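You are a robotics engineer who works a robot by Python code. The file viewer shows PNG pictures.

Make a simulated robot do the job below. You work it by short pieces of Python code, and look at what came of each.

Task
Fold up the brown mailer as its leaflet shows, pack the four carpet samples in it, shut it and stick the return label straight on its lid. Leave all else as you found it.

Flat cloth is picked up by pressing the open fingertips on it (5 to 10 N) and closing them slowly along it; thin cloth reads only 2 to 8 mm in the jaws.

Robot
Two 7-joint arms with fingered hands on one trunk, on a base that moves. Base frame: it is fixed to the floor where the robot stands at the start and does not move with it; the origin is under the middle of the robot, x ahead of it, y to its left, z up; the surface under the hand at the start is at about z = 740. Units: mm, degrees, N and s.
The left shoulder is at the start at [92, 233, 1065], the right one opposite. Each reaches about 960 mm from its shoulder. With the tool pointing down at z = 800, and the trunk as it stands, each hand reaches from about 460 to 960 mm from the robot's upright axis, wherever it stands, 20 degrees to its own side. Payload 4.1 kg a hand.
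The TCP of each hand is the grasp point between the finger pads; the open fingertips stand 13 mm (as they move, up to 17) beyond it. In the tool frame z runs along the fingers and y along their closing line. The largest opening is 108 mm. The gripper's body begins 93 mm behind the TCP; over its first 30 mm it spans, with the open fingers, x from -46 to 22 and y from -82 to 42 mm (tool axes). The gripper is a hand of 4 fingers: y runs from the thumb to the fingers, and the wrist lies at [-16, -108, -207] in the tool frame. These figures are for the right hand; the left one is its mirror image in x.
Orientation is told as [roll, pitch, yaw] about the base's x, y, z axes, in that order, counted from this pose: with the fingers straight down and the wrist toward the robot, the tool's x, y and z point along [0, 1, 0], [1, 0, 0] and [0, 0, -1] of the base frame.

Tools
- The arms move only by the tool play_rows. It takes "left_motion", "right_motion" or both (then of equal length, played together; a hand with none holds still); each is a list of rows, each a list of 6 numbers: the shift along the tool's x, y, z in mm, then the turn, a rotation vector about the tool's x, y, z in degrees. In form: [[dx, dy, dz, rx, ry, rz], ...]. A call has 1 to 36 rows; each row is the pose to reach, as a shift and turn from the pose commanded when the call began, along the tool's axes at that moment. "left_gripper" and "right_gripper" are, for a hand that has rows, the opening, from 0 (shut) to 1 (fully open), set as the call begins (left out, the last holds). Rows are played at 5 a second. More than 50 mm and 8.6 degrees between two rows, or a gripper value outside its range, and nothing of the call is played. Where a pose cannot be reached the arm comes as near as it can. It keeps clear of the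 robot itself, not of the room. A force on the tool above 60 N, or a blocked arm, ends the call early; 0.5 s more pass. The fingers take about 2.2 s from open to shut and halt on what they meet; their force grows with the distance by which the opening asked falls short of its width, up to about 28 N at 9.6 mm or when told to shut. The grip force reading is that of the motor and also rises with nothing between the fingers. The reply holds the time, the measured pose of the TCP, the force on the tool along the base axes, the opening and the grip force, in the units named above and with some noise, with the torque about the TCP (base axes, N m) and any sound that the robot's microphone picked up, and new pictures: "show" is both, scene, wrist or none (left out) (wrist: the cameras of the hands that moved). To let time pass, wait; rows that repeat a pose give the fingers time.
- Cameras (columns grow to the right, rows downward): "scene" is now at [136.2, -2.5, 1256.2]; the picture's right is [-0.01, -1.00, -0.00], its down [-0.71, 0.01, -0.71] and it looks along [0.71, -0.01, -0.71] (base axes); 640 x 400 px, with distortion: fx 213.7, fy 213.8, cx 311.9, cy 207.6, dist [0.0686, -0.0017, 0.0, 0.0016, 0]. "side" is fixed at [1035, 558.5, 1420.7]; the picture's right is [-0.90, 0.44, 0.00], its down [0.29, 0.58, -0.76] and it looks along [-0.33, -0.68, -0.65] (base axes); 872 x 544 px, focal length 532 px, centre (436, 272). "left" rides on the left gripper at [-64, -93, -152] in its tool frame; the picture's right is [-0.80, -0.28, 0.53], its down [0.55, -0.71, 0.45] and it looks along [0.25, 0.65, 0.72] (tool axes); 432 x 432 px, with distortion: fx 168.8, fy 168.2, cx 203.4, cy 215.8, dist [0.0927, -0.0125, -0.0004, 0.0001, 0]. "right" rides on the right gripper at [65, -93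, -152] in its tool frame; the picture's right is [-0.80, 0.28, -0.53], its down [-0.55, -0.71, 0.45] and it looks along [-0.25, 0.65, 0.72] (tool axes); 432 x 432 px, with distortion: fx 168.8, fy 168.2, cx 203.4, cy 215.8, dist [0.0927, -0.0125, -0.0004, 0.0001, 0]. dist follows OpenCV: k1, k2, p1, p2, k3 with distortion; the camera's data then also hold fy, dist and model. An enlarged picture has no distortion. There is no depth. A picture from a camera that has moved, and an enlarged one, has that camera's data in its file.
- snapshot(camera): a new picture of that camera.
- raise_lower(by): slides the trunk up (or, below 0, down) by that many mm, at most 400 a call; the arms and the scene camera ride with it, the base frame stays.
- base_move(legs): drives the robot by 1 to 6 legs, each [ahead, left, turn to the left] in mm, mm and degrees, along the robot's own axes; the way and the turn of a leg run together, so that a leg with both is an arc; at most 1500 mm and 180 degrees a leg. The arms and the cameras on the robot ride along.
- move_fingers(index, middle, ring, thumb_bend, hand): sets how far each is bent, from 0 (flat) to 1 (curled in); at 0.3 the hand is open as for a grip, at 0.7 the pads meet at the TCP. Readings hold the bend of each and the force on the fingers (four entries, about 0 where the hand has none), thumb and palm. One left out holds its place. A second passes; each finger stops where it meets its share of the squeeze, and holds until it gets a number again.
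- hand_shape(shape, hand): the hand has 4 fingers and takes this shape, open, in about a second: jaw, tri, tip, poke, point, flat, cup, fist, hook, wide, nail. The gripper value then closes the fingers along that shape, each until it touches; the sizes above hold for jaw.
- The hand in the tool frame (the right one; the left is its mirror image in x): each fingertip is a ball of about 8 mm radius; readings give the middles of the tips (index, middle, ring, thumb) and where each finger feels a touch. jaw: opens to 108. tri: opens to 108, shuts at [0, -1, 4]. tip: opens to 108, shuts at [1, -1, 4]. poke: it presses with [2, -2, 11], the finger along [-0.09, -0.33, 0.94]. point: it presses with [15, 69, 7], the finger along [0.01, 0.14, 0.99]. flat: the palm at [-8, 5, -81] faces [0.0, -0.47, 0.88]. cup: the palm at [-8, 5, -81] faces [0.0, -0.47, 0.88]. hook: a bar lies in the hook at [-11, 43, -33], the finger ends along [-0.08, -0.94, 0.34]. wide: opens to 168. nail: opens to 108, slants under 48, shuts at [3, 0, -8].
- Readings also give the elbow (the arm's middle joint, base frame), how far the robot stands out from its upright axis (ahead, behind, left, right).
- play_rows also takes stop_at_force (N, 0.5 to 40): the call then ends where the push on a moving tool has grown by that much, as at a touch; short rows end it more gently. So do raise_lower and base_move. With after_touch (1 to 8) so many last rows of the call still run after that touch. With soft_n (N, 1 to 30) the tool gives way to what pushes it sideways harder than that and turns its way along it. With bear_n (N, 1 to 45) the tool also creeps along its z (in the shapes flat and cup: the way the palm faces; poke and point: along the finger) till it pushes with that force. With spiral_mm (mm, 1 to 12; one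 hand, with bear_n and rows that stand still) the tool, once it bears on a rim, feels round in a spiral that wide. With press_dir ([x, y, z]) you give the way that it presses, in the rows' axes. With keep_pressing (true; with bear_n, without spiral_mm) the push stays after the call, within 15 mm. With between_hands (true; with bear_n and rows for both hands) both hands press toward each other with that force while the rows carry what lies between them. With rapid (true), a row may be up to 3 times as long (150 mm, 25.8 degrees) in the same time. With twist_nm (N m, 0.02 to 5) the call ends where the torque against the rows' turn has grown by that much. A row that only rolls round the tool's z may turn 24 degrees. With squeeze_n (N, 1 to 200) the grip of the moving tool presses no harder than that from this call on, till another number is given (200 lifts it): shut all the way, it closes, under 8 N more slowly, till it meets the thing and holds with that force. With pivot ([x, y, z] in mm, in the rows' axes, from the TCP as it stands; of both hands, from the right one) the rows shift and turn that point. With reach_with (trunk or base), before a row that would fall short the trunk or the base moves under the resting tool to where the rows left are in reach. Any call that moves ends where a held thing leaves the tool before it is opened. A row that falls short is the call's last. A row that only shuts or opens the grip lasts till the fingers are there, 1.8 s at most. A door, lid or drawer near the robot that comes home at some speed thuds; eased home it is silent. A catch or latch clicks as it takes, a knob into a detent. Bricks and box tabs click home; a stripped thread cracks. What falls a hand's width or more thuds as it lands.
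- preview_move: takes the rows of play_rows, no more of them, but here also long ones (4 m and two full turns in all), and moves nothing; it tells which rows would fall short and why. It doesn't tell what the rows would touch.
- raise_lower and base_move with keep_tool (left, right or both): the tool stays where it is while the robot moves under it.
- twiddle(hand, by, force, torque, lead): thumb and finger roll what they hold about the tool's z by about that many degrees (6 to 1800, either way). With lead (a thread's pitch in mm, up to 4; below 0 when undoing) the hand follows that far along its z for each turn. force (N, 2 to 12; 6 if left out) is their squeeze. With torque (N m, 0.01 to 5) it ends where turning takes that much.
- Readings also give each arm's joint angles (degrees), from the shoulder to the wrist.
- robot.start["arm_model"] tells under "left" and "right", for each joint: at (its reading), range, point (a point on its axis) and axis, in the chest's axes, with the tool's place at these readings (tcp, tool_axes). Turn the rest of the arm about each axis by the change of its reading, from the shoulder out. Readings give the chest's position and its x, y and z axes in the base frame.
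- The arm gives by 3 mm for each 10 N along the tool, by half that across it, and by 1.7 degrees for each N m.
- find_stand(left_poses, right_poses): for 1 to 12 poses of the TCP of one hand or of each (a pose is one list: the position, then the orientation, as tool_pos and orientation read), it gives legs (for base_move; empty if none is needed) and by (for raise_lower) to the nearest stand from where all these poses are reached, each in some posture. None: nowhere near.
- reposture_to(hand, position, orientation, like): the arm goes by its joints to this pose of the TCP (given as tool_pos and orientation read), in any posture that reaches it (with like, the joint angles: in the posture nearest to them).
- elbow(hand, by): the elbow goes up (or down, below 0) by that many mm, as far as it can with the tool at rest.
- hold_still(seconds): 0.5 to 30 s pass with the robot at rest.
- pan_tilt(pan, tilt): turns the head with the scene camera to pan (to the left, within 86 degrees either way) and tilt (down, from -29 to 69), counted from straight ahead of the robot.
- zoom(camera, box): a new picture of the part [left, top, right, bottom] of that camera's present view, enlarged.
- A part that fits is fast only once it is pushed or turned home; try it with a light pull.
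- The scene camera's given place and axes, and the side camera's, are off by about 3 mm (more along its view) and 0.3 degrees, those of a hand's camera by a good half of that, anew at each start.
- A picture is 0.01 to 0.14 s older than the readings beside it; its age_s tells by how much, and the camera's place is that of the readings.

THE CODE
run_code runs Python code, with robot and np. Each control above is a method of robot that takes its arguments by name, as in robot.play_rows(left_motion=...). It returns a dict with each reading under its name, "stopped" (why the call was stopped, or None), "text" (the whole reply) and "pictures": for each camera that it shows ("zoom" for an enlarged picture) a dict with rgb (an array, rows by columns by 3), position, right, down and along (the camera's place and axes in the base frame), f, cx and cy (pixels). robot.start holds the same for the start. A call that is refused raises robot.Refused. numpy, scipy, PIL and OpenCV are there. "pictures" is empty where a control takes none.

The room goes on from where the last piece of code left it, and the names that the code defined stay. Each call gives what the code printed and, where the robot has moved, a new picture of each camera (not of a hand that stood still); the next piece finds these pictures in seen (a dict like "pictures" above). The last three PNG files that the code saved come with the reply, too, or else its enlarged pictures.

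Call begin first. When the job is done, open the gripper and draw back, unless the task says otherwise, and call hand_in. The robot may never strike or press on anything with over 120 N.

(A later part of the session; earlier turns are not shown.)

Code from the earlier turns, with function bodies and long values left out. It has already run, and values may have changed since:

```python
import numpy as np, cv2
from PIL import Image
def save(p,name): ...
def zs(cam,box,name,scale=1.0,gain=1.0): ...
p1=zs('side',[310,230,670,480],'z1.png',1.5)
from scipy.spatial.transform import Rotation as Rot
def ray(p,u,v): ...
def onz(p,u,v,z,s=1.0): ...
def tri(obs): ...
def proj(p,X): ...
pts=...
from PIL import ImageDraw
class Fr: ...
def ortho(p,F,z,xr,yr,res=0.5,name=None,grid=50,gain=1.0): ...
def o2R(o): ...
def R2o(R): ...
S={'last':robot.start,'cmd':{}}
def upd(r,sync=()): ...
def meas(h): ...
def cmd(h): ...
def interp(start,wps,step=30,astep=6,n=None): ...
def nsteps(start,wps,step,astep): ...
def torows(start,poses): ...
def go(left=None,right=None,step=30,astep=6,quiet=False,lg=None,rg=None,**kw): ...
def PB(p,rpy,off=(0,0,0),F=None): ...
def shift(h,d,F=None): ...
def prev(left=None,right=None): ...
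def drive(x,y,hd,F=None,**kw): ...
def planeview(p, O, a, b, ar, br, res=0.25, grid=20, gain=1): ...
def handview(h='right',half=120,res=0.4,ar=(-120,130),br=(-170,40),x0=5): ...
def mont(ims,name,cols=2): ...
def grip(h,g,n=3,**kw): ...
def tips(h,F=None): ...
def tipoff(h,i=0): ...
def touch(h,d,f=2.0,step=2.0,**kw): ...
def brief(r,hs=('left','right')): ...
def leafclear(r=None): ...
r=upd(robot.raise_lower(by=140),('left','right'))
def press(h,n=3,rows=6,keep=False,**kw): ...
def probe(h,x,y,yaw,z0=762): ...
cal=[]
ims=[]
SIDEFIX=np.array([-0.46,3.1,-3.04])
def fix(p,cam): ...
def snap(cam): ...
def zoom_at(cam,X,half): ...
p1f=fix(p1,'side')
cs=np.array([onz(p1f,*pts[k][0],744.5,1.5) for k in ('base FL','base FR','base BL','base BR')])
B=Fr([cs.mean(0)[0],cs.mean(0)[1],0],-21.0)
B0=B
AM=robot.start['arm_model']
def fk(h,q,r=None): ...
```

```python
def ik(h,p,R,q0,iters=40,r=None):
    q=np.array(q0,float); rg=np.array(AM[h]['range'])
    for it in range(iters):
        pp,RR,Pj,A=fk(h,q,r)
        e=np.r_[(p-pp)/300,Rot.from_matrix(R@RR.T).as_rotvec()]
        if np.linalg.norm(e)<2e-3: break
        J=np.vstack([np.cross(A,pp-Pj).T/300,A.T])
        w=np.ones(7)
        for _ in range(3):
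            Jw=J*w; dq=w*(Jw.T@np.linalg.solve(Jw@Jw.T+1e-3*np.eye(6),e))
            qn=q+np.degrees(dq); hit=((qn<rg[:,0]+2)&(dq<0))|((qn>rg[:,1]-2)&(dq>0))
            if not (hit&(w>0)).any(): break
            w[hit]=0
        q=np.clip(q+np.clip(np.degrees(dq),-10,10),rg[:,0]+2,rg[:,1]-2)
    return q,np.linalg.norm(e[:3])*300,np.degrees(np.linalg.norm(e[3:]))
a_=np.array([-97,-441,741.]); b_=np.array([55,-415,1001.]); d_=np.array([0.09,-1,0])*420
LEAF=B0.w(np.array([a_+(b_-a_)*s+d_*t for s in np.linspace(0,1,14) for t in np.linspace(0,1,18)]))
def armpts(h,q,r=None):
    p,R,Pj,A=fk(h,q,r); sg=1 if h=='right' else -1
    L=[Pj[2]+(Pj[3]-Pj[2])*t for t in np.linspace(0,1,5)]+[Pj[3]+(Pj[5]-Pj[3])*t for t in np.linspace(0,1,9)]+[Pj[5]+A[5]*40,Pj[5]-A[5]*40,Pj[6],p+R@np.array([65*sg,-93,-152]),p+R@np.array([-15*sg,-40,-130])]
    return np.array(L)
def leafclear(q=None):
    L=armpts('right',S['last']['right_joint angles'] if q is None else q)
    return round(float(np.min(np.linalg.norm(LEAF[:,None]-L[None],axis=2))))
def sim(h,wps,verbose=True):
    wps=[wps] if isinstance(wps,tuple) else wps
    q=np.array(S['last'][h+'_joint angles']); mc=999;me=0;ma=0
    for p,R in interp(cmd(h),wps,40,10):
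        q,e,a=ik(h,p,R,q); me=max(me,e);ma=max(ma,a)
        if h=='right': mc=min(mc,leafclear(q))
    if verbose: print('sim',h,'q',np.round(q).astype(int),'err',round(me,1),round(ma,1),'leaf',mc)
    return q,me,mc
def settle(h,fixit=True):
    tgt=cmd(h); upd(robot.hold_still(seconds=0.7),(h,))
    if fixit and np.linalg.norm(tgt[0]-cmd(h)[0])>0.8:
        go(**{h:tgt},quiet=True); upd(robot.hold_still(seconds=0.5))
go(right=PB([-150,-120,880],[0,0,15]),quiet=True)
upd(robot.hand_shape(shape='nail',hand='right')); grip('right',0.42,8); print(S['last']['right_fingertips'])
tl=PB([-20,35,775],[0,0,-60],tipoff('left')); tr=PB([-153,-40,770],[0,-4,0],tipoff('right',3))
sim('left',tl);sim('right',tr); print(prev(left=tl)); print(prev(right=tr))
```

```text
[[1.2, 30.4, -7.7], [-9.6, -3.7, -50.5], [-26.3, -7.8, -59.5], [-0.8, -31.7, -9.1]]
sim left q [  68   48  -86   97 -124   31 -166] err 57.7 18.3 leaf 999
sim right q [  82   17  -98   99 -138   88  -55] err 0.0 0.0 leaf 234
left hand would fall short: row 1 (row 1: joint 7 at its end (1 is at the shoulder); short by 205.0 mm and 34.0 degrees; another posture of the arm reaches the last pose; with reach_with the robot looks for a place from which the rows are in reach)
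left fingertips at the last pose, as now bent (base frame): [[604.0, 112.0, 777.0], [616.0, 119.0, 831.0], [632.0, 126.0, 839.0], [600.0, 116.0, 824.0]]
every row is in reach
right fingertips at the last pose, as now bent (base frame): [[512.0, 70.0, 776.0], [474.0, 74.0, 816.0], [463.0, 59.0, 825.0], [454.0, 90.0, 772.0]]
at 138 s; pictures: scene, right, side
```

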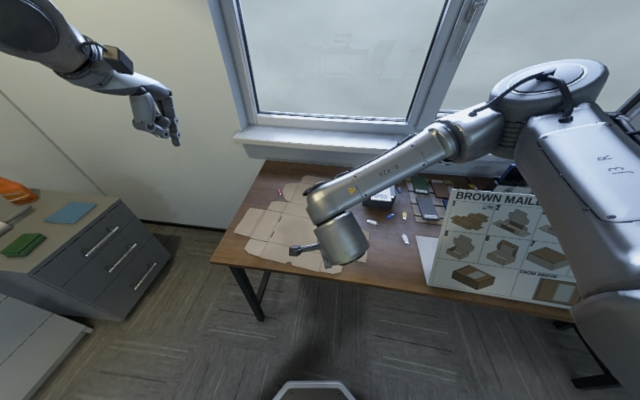

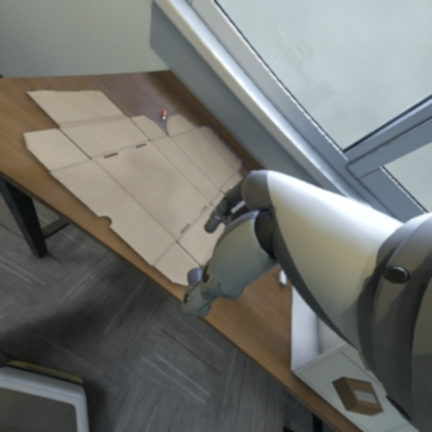

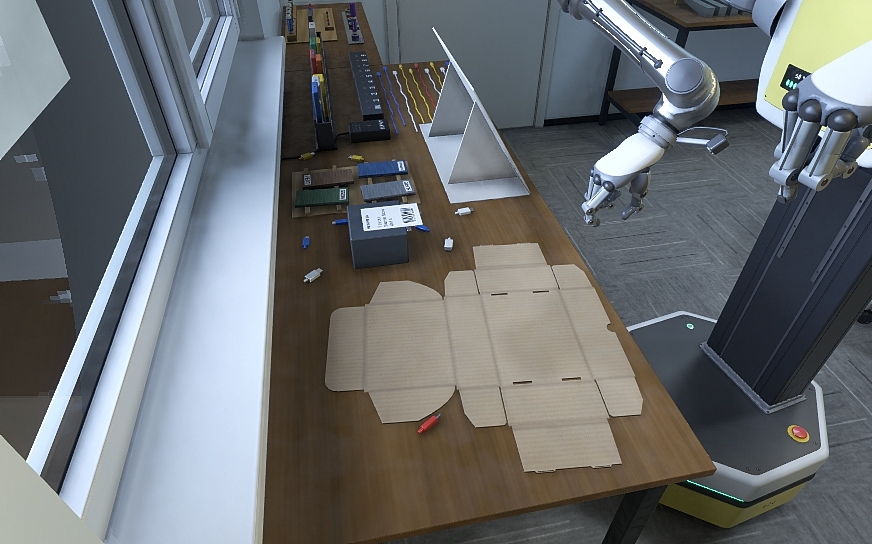

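```python
def repost(h,t,like):
    r=robot.reposture_to(hand=h,position=[float(v) for v in t[0]],orientation=[float(v) for v in R2o(t[1])],like=[float(v) for v in like]); upd(r,(h,)); brief(r,[h]); return r
q=np.array(S['last']['left_joint angles']); qf=q.copy(); qf[4]+=180; qf[5]*=-1; qf[6]+=180
t=PB([-100,220,1080],[0,0,-20])
qq,e,a=ik('left',*t,qf); print(qq,e,a)
repost('left',t,qq)
sim('left',tl); print(prev(left=tl))
```

```text
[ 71.6  84.6 -59.5 122.9  87.2 -56.6  23.9] 0.12487252213558576 0.01383449480495099
left B [-100.3  220.3 1080.6] rpyB [ -0.3   0.1 -20. ] F [-0.1  0.2  0.6] w 0.0 ff [0.0, 0.0, 0.1, 0.0, 0.0, 0.1] q [ 71  85 -58 123  88 -57  24]
sim left q [ 60  46 -74  97  82 -43 -18] err 0.0 0.0 leaf 999
every row is in reach
left fingertips at the last pose, as now bent (base frame): [[607.0, 114.0, 774.0], [619.0, 120.0, 828.0], [635.0, 126.0, 837.0], [603.0, 117.0, 821.0]]
at 142 s; pictures: scene, left, side
```

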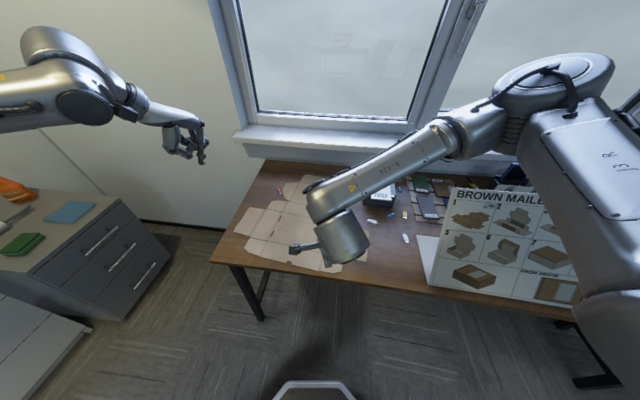

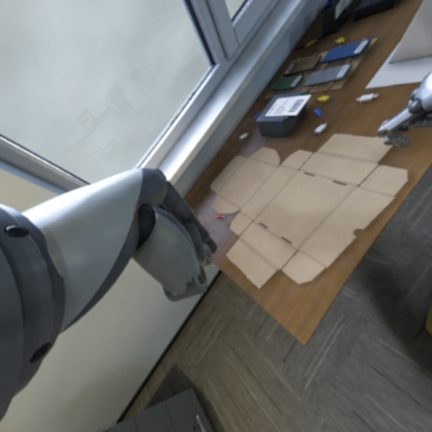

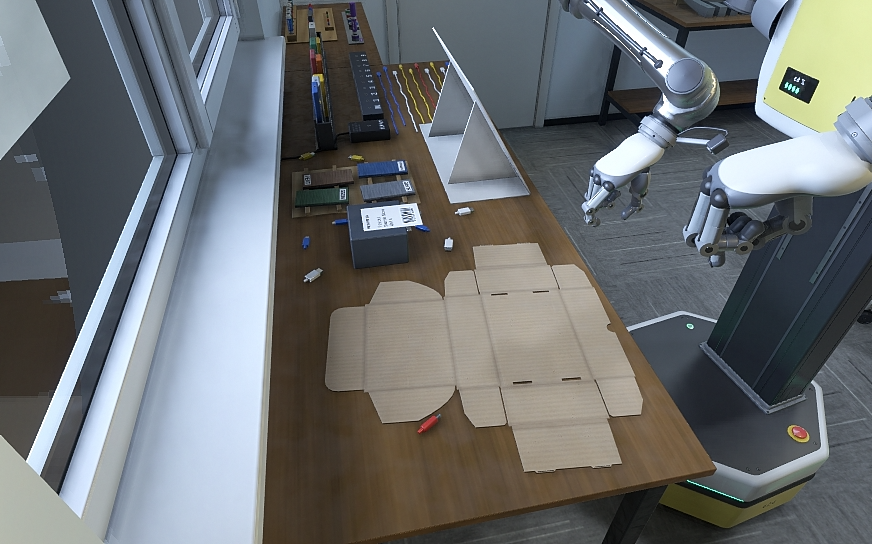

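```python
go(left=PB([-15,40,790],[0,0,-70],tipoff('left')),quiet=True); settle('left')
go(left=PB([-15,40,757],[0,0,-70],tipoff('left')),quiet=True)
r=press('left',8,10,keep=True); brief(r,['left']); print(tips('left')[0])
go(right=PB([-153,-45,775],[0,-4,5],tipoff('right',3)),quiet=True); settle('right')
go(right=PB([-153,-45,758],[0,-4,5],tipoff('right',3)),quiet=True); r=upd(robot.hold_still(seconds=0.6)); brief(r); print(tips('right'))
def zv(cam,P,half,name=None,scale=1.0,gain=1.0,F=None):
    F=F or B
    p=zoom_at(cam,F.w(P),half); im=Image.fromarray(np.clip(p['rgb']*float(gain),0,255).astype(np.uint8))
    if scale!=1: im=im.resize((int(im.width*scale),int(im.height*scale)),Image.LANCZOS)
    if name: im.save(name)
    return p
zv('side',[-130,-45,750],60,'a.png'); zv('left',[-130,-45,750],70,'b.png',1.6)
```

```text
left B [-12.7  48.1 754.9] rpyB [ -0.   -0.1 -69.9] F [-2.  -1.3  7.6] w 0.0 ff [7.0, 0.0, 0.1, 0.0, 0.0, 0.0] q [ 58  43 -69  89  92 -49 -38]
[-13.8  46.5 751.4]
left B [-11.9  51.5 755.1] rpyB [  0.1  -0.1 -69.8] F [-0.8  4.8 12.3] w 0.0 ff [11.7, 0.0, 0.1, 0.0, 0.0, 0.0] q [ 58  43 -69  89  92 -49 -39]
right B [-121.   -40.7  752.3] rpyB [-0.  -4.   4.8] F [-0.4 -0.8  0.4] w 45.5 ff [0.1, 0.0, 0.1, 0.0, 0.0, 0.0] q [  83   18 -100  101 -140   85  -56]
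[[ -91.4  -37.   762.1]
 [-127.4  -50.8  802.4]
 [-130.7  -67.9  811.1]
 [-153.   -44.2  759.2]]
at 156 s; pictures: scene, right, left, side, a.png, b.png
```

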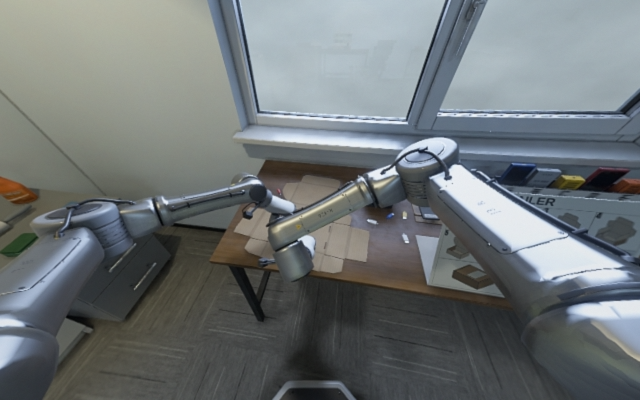

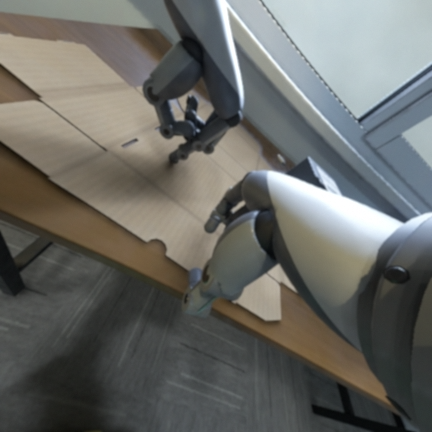

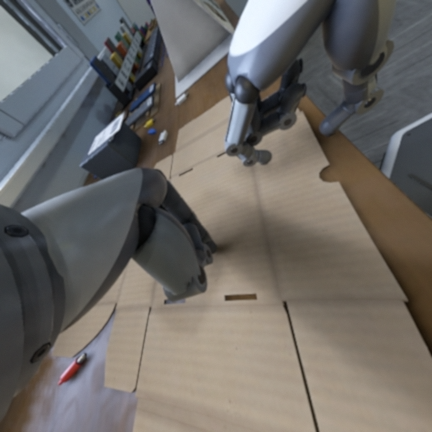

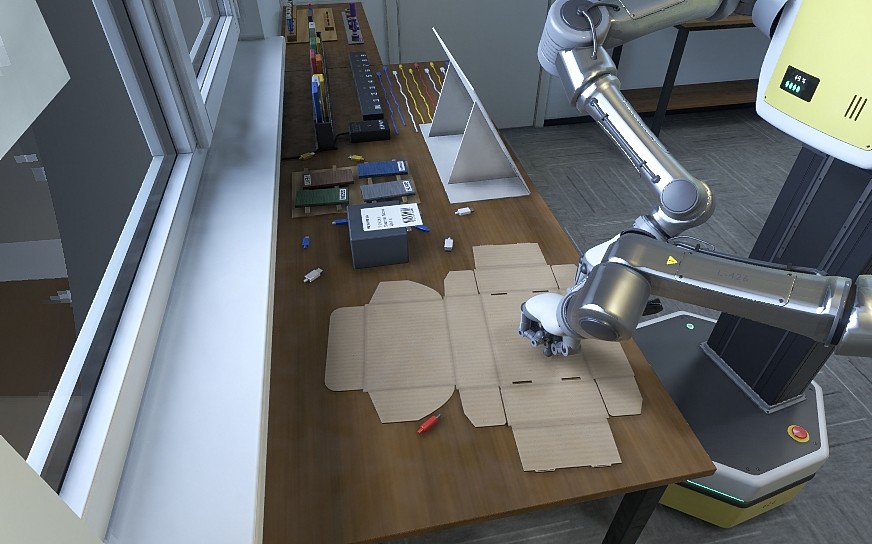

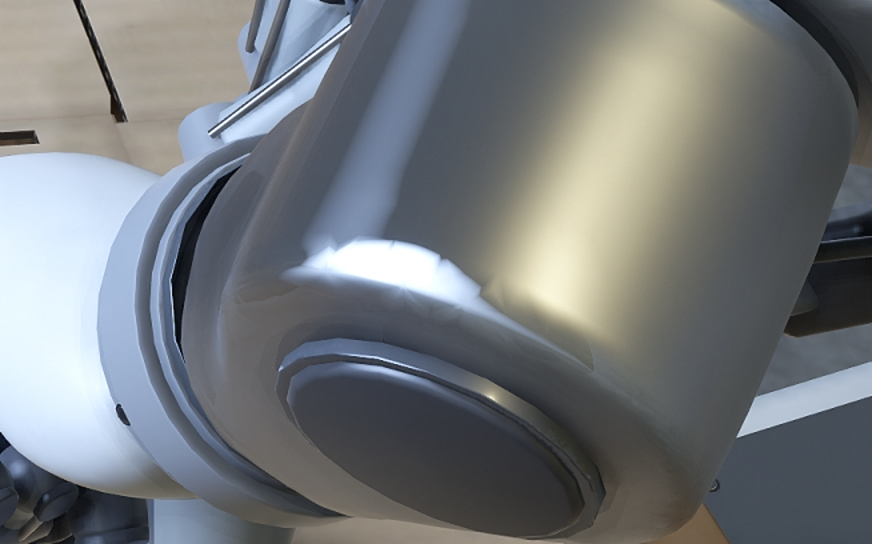

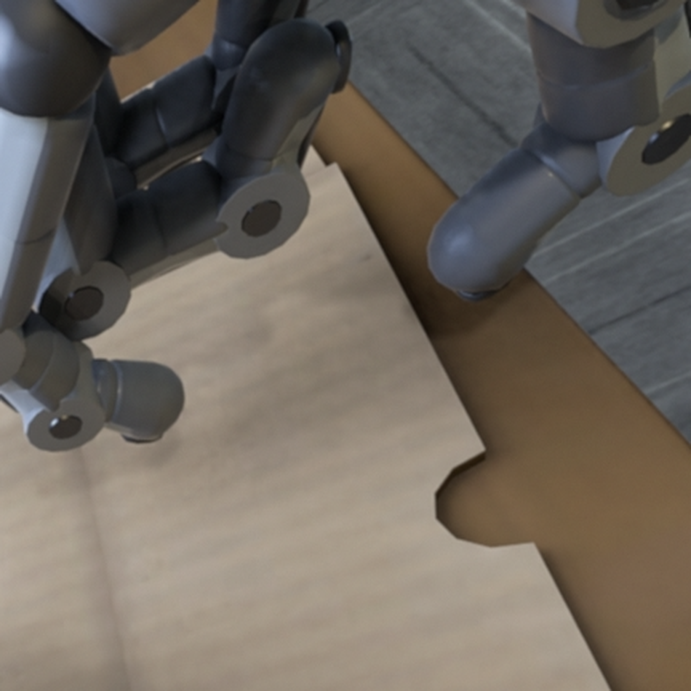

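```python
r=press('right',3,12); brief(r,['right']); print(tips('right')[[0,3]])
for i in range(5):
    r=go(right=shift('right',[2.5,0,0]),step=1.25,bear_n=3,quiet=True); print(tips('right')[[0,3]].ravel(),np.array(r['right_force'])@B.R,r['right_finger forces'],np.array(r['left_force'])@B.R)
zv('left',[-135,-45,750],50,'b.png',1.6)
```

```text
right B [-119.9  -42.   742. ] rpyB [-0.  -4.   4.8] F [0.2 0.2 4.2] w 45.5 ff [1.0, 0.1, 0.1, 0.1, 3.1, 0.0] q [  82   17 -101  100 -141   84  -56]
[[ -90.3  -38.3  751.8]
 [-152.   -45.5  748.9]]
[ -88.   -37.9  752.1 -150.   -46.4  749.6] [-0.8 -0.5  4.9] [0.1, 0.0, 0.1, 0.0, 5.5, 0.0] [ 0.7 -1.6  2.6]
[ -85.9  -38.5  752.1 -146.4  -46.9  749.5] [-0.6  0.8  0.9] [0.1, 0.1, 0.0, 0.0, 2.2, 0.0] [ 0.1 -3.1  6.7]
[ -85.   -38.5  752.2 -146.9  -46.4  749.4] [-2.2 -1.6  3.1] [0.1, 0.0, 0.0, 0.0, 4.1, 0.1] [-1.   0.1  9.2]
[ -80.3  -37.8  752.9 -142.2  -45.7  750.3] [-3.6 -0.9  1.9] [0.0, 0.1, 0.0, 0.0, 5.0, 0.1] [0.4 1.3 9.4]
[ -79.5  -37.5  752.8 -141.4  -45.5  750.2] [-5.7 -1.7  2.7] [0.0, 0.1, 0.0, 0.0, 7.4, 0.1] [0.9 2.1 9. ]
at 164 s; pictures: scene, right, side, b.png
```

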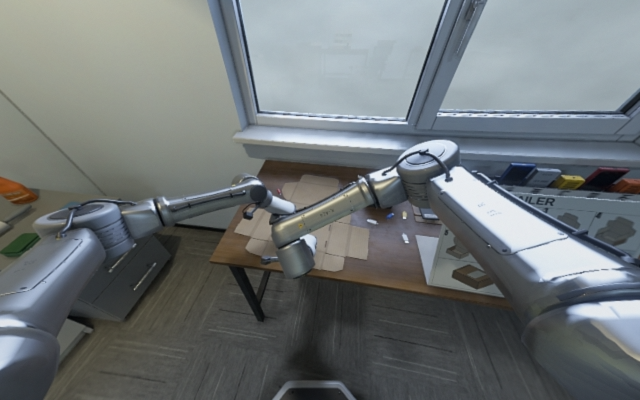

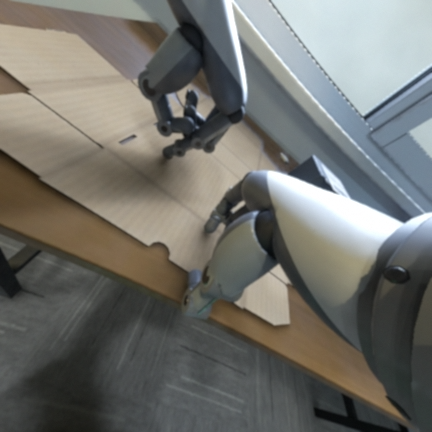

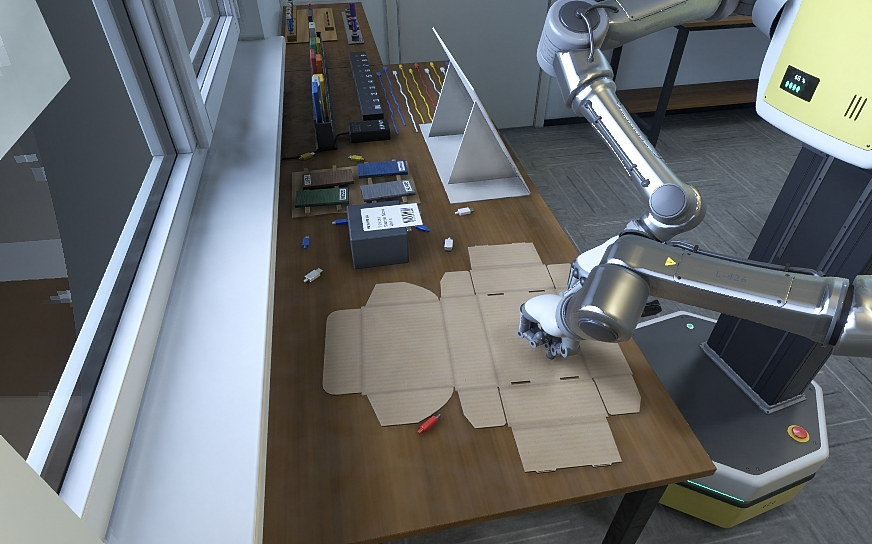

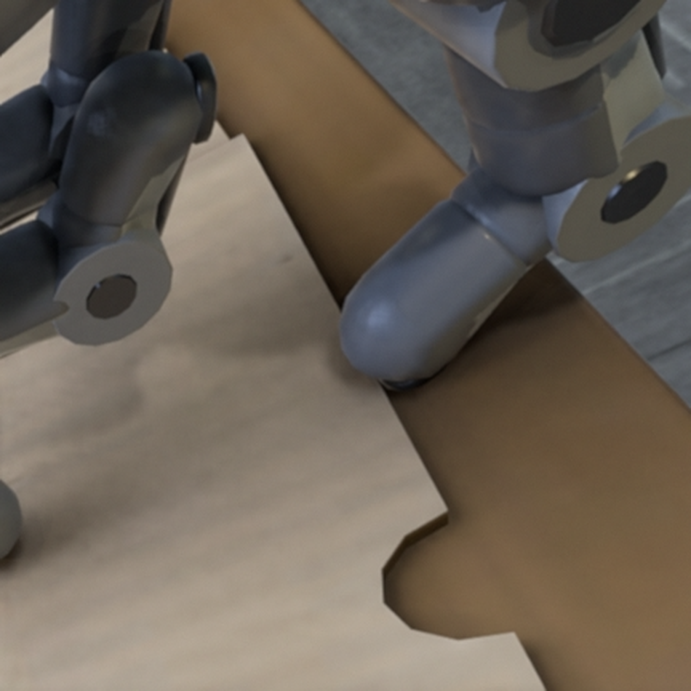

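```python
for d in ([1,0,3],[0.5,0,3],[0.7,0,3],[1,0,4]):
    r=go(right=shift('right',d),step=1.5,quiet=True); print(tips('right')[[0,3]].ravel(),np.array(r['right_force'])@B.R,r['right_finger forces'],np.array(r['left_force'])@B.R)
zv('left',[-135,-45,750],50,'b.png',1.6)
```

```text
[ -77.6  -39.6  752.7 -137.6  -46.9  748.7] [-5.3 -2.4 -0.5] [0.0, 0.0, 0.1, 0.1, 4.7, 0.0] [2.3 1.9 8.6]
[ -78.2  -37.6  758.3 -138.2  -44.7  755.9] [-0.3 -0.4  0.5] [0.0, 0.0, 0.0, 0.1, 0.1, 0.0] [ 3.7  0.4 10. ]
[ -77.4  -38.1  760.1 -137.4  -45.2  757.7] [ 0.6 -0.4  0.8] [0.1, 0.0, 0.1, 0.1, 0.0, 0.0] [1.  0.2 9.3]
[ -75.7  -37.9  765.1 -135.7  -44.9  762.7] [-0.  -0.5  0.2] [0.0, 0.0, 0.0, 0.0, 0.0, 0.0] [0.1 1.  9.5]
at 168 s; pictures: scene, right, side, b.png
```

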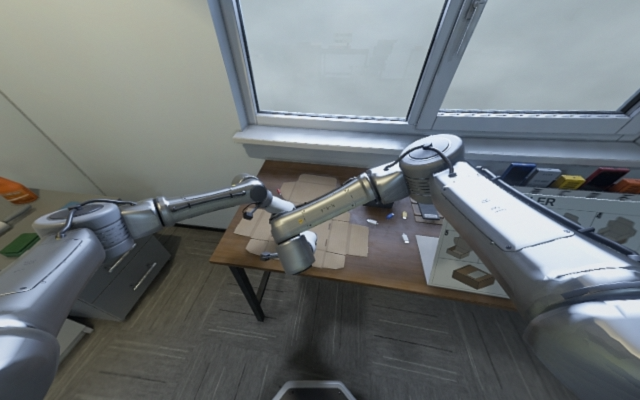

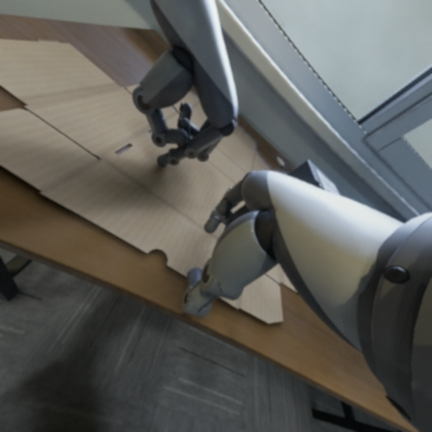

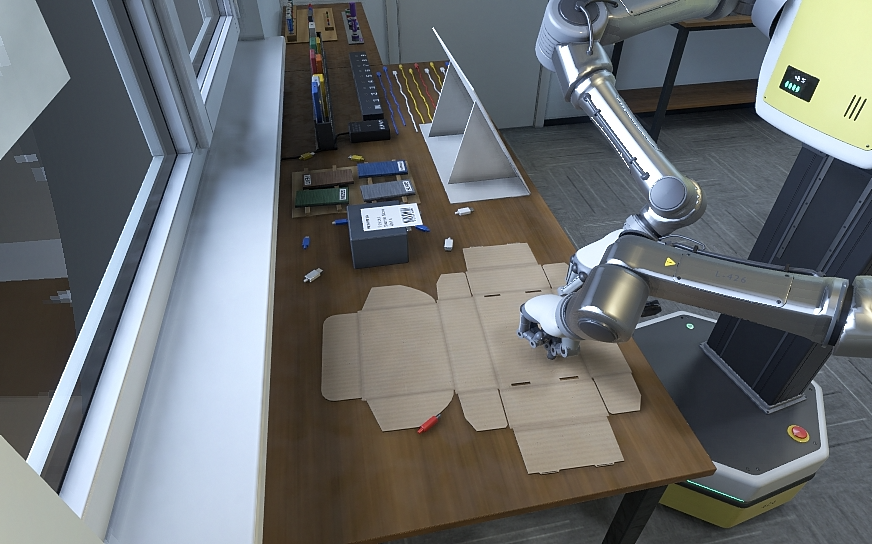

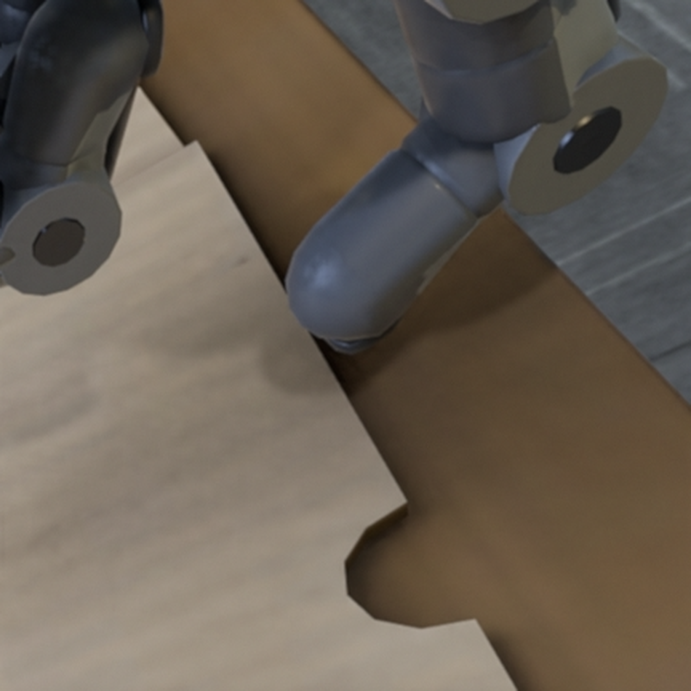

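```python
go(right=shift('right',[-10,-30,100]),quiet=True)
upd(robot.hold_still(seconds=0.5),('left',))
go(left=shift('left',[0,0,60]),quiet=True)
go(left=PB([-120,200,930],[0,0,-40]),quiet=True)
go(right=PB([-180,-230,930],[0,0,15]),quiet=True)
half=[(-142,0),(-142,106),(-140,106),(-137,150),(-124,175),(-80,175),(-77,172),(-77,108),(-75,108),(-75,177),(-71,177),(-68,249),(68,249),(71,177),(75,177),(75,108),(77,108),(77,172),(80,175),(124,175),(137,150),(140,106),(142,106),(143,100),(150,116),(160,128),(180,143),(205,156),(258,156),(279,97),(286,97),(286,92),(330,92),(342,86),(347,73),(347,0)]
OUT=np.array(half+[(x,-y) for x,y in half[::-1]],float)
def dense(P,st=4):
    return np.concatenate([np.linspace(a,b,max(2,int(np.linalg.norm(b-a)/st)),endpoint=False) for a,b in zip(P[:-1],P[1:])])
def overlay(im,F,G,P,xr,yr,res,col=(255,0,0,255)):
    d=ImageDraw.Draw(im,'RGBA'); Q=F.l(G.w(np.c_[P,np.zeros(len(P))]))
    d.line([((yr[1]-y)/res,(xr[1]-x)/res) for x,y,_ in Q],fill=col,width=1)
from scipy.optimize import minimize
from scipy import ndimage
def fitblank(p,G,P=None,z=744.5,name='o1.png'):
    P=OUT if P is None else P
    xr,yr,res=(-260,420),(-360,320),0.6
    im=ortho(p,B0,z,xr,yr,res,grid=0); a=np.array(im).astype(float)
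    m=((a[...,2]>95)&(a[...,0]-a[...,2]>8)).astype(np.uint8)
    sd=ndimage.distance_transform_edt(m)-ndimage.distance_transform_edt(1-m)
    D=dense(P)
    def mk(v): return Fr(B0.w([v[0],v[1],0]),B0.a+v[2])
    def cost(v):
        Q=B0.l(mk(v).w(np.c_[D,np.zeros(len(D))]))
        s=ndimage.map_coordinates(sd,[(xr[1]-Q[:,0])/res,(yr[1]-Q[:,1])/res],order=1,mode='nearest')*res
        return np.mean(np.minimum(np.abs(s),8))
    o=B0.l(G.o); v0=np.array([o[0],o[1],G.a-B0.a]); best=None
    for d in ([0,0,0],[6,0,0],[-6,0,0],[0,6,0],[0,-6,0],[0,0,3],[0,0,-3]):
        s=minimize(cost,v0+d,method='Nelder-Mead',options=dict(initial_simplex=v0+d+np.vstack([np.zeros(3),np.diag([4,4,1.5])]),xatol=0.05,fatol=1e-3))
        if best is None or s.fun<best.fun: best=s
    G=mk(best.x); print('blank in B0',best.x,round(best.fun,2))
    im=ortho(p,B0,z,xr,yr,res,grid=50); overlay(im,B0,G,P,xr,yr,res); im.save(name); return G
pz=zoom_at('side',B0.w([70,0,744]),260)
B=fitblank(pz,Fr(B0.o,B0.a+4))
```

```text
!! off right 6.7 0.5
blank in B0 [ 8.6 -0.7  3. ] 1.0
at 176 s; pictures: scene, right, left, side, o1.png
```

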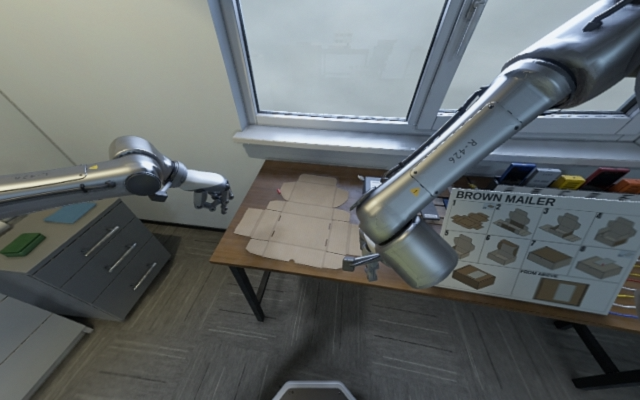

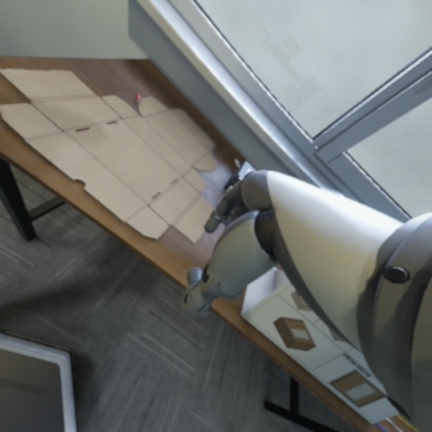

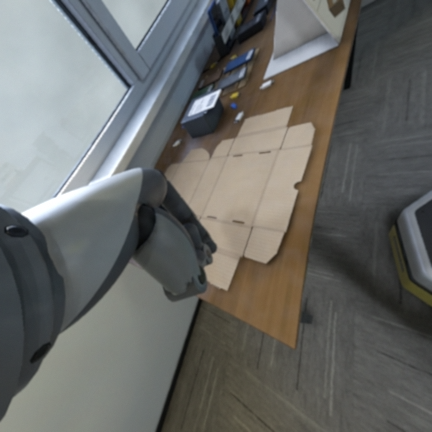

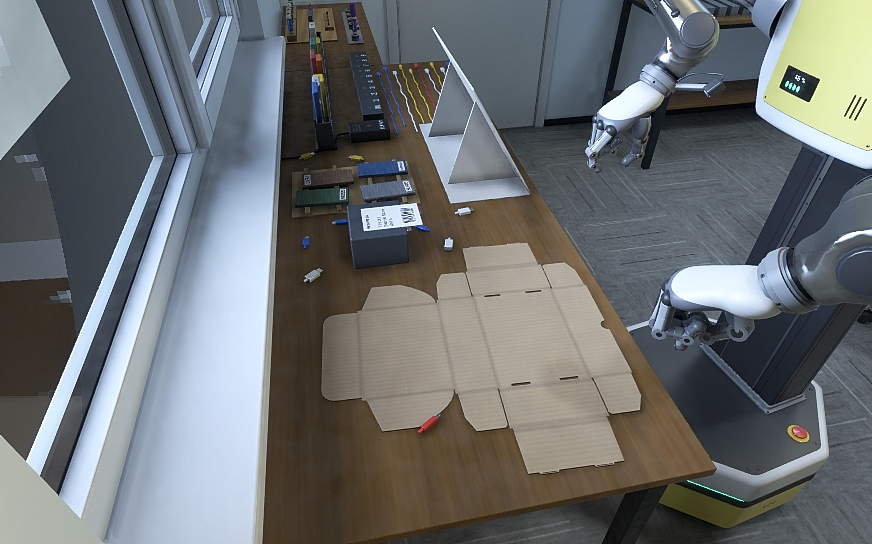

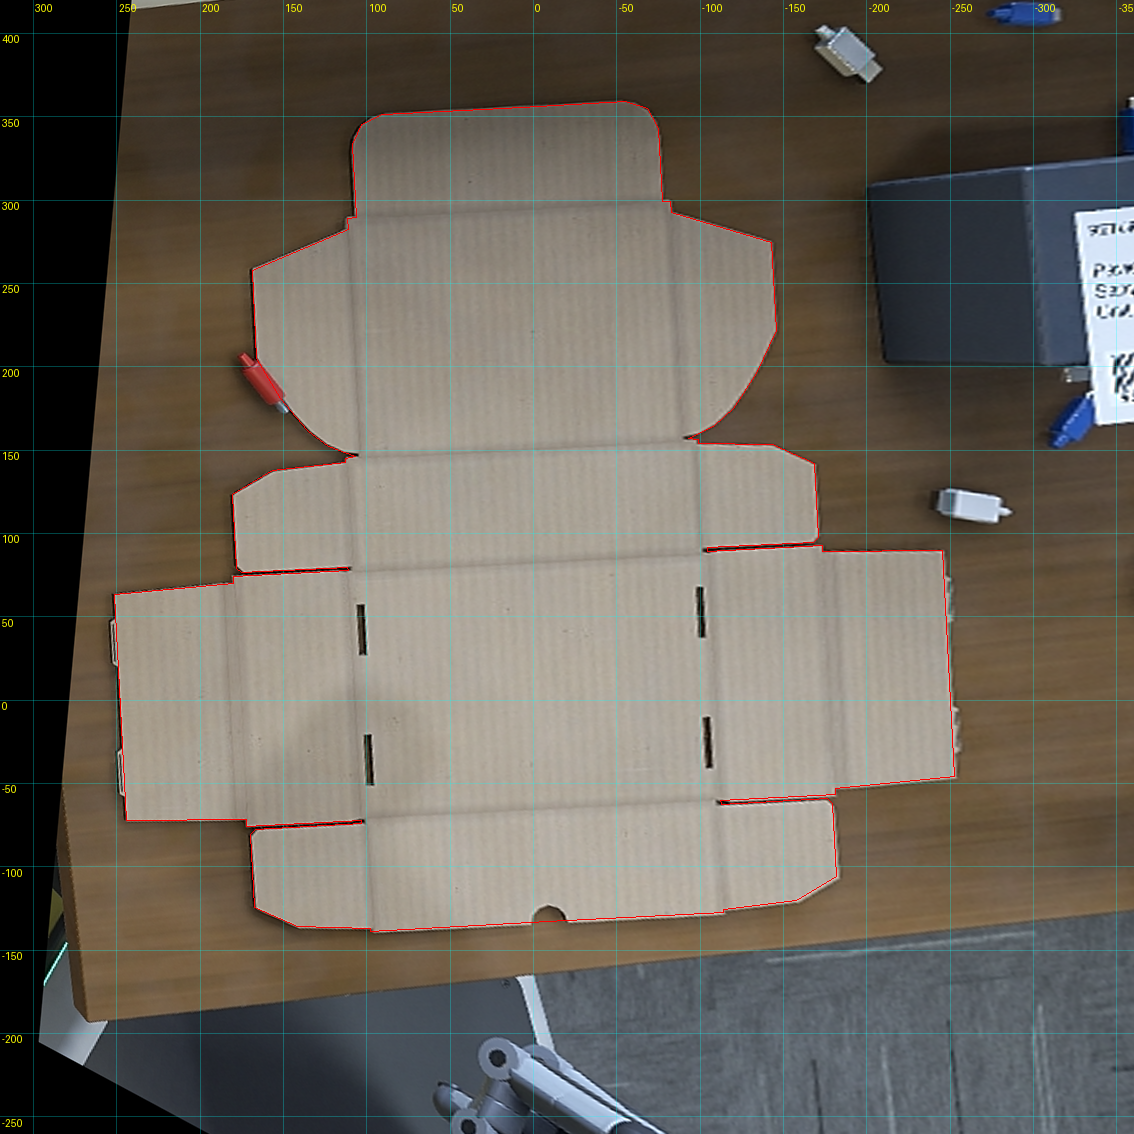

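```python
upd(robot.hand_shape(shape='jaw',hand='left'))
go(left=PB([0,10,800],[0,0,-75]),quiet=True); settle('left')
go(left=PB([0,10,760],[0,0,-75]),quiet=True)
r=press('left',10,12); brief(r,['left']); print(tips('left'))
r=go(left=shift('left',[-8,-26,0]),step=3,bear_n=10); print(tips('left'))
r=press('left',18,10,keep=True); brief(r,['left']); print(tips('left'))
pz=zoom_at('side',B0.w([70,0,744]),260)
B=fitblank(pz,Fr(B.w([-8,-26,0]),B.a))
```

```text
!! off left 6.7 0.5
left B [  0.9   9.6 755.2] rpyB [ -0.1  -1.3 -74.9] F [-1.4  2.2  8.8] w 107.2 ff [0.1, 8.2, 0.1, 0.0, 0.2, 0.1] q [ 58  37 -68  84  93 -50 -41]
[[  8.5 -50.5 752.8]
 [ 26.4 -47.5 751.8]
 [ 43.4 -42.9 756.5]
 [ -7.2  70.9 751.6]]
left B [ -4.2 -14.5 754.4] rpyB [  0.2  -1.2 -74.3] F [3.6 2.9 9.9] w 105.0 ff [0.0, 9.7, 0.0, 0.0, 0.5, 0.0] q [ 58  36 -69  87  89 -49 -35]
[[  4.  -74.5 751.8]
 [ 21.8 -70.5 751.6]
 [ 38.8 -66.5 755.7]
 [-14.1  46.4 750.7]]
left B [ -3.3 -12.7 753.9] rpyB [  0.4  -1.7 -74.2] F [-0.4  7.1 17.5] w 101.5 ff [0.1, 13.7, 0.1, 0.0, 4.0, 0.1] q [ 58  36 -69  87  88 -48 -35]
[[  5.  -72.7 751.8]
 [ 21.9 -69.9 752. ]
 [ 39.8 -64.6 755.8]
 [-12.9  46.6 750.8]]
blank in B0 [ 8.5 -2.1  3. ] 1.62
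at 189 s; pictures: scene, left, side, o1.png
```

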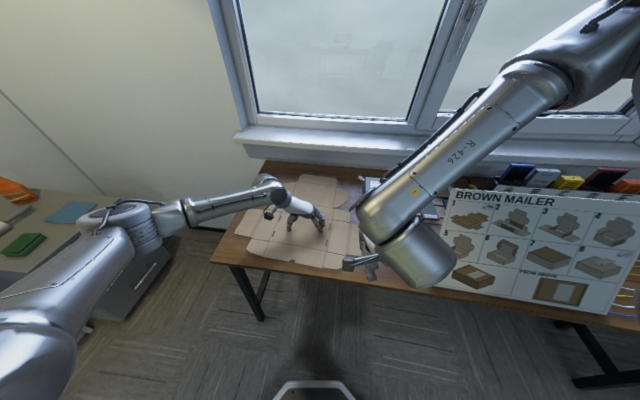

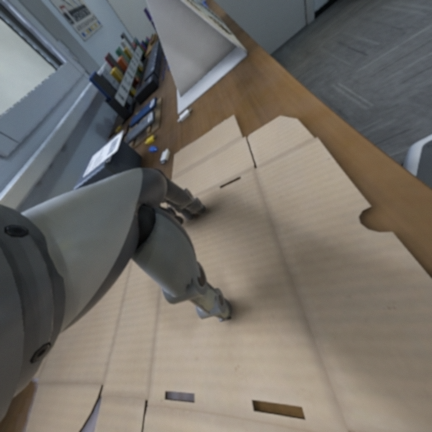

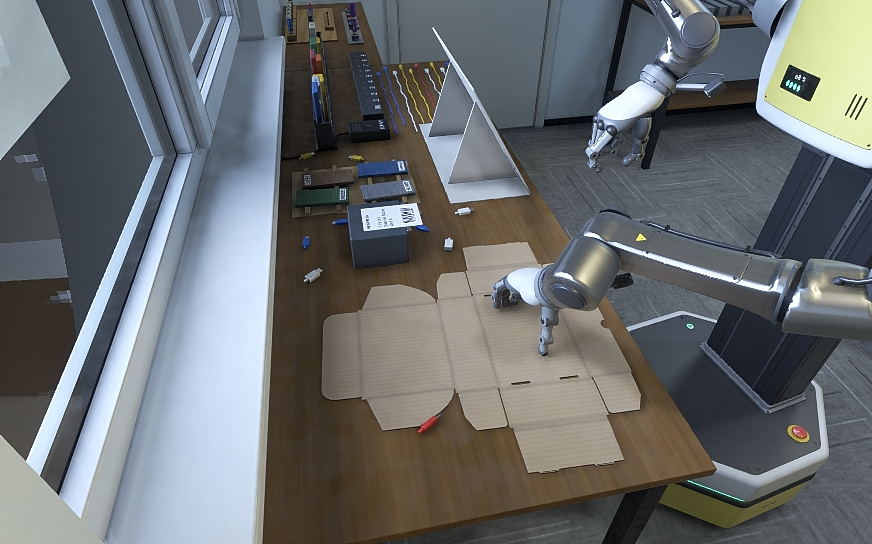

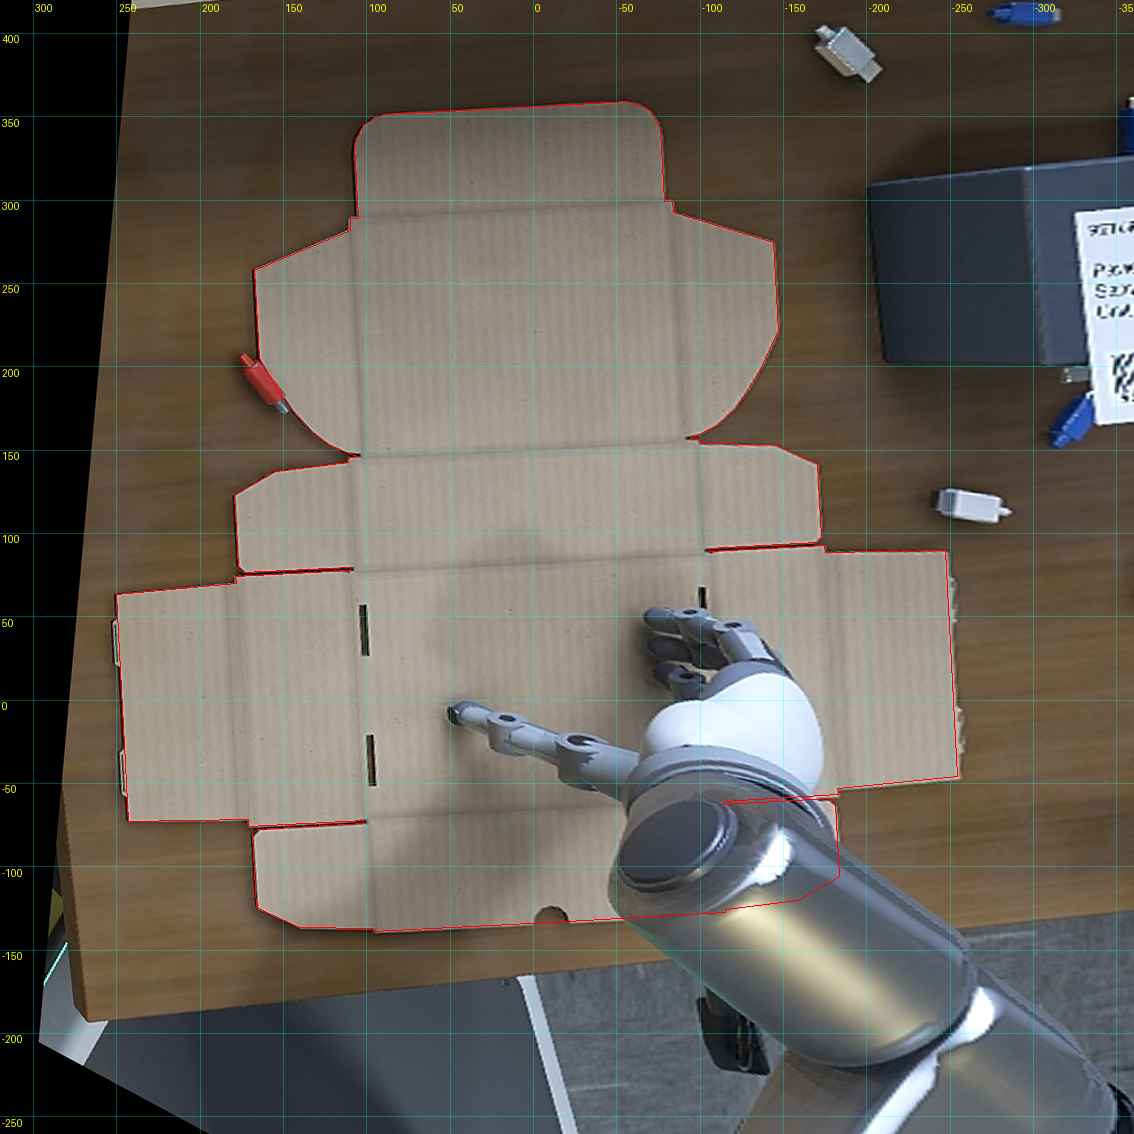

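```python
upd(robot.hold_still(seconds=0.5),('left',))
go(left=shift('left',[0,0,25]),quiet=True)
upd(robot.hand_shape(shape='tip',hand='left'))
go(left=PB([-10,10,775],[0,0,-85]),quiet=True); settle('left'); print(S['last']['left_fingertips'])
go(left=PB([-10,10,760],[0,0,-85]),quiet=True)
r=press('left',10,12); brief(r,['left']); print(tips('left')[[0,3]])
r=go(left=shift('left',[-8,-26,0]),step=3,bear_n=10); print(tips('left')[[0,3]])
pz=zoom_at('side',B0.w([70,0,744]),260)
B=fitblank(pz,Fr(B.w([-4,-13,0]),B.a))
```

```text
!! off left 9.8 1.5
[[-1.0, 61.8, 2.6], [9.9, -3.7, -50.1], [26.8, -7.1, -60.0], [6.7, -60.9, 2.0]]
left B [-11.3  11.2 751.6] rpyB [  0.1   0.1 -84.6] F [-2.1  1.9 11.5] w 96.7 ff [7.4, 0.0, 0.1, 0.0, 4.0, 0.1] q [ 59  35 -66  82  96 -57 -52]
[[ -6.2 -50.4 748.3]
 [-10.   73.5 750.6]]
left B [-16.  -13.6 754.6] rpyB [  0.3  -0.6 -84.5] F [ 1.8  3.2 11.4] w 99.2 ff [11.0, 0.0, 0.1, 0.0, 0.0, 0.0] q [ 58  34 -67  85  94 -55 -48]
[[-11.5 -63.8 748.5]
 [-14.8  47.6 751.8]]
blank in B0 [ 7.6 -3.2  3. ] 1.7
at 202 s; pictures: scene, left, side, o1.png
```

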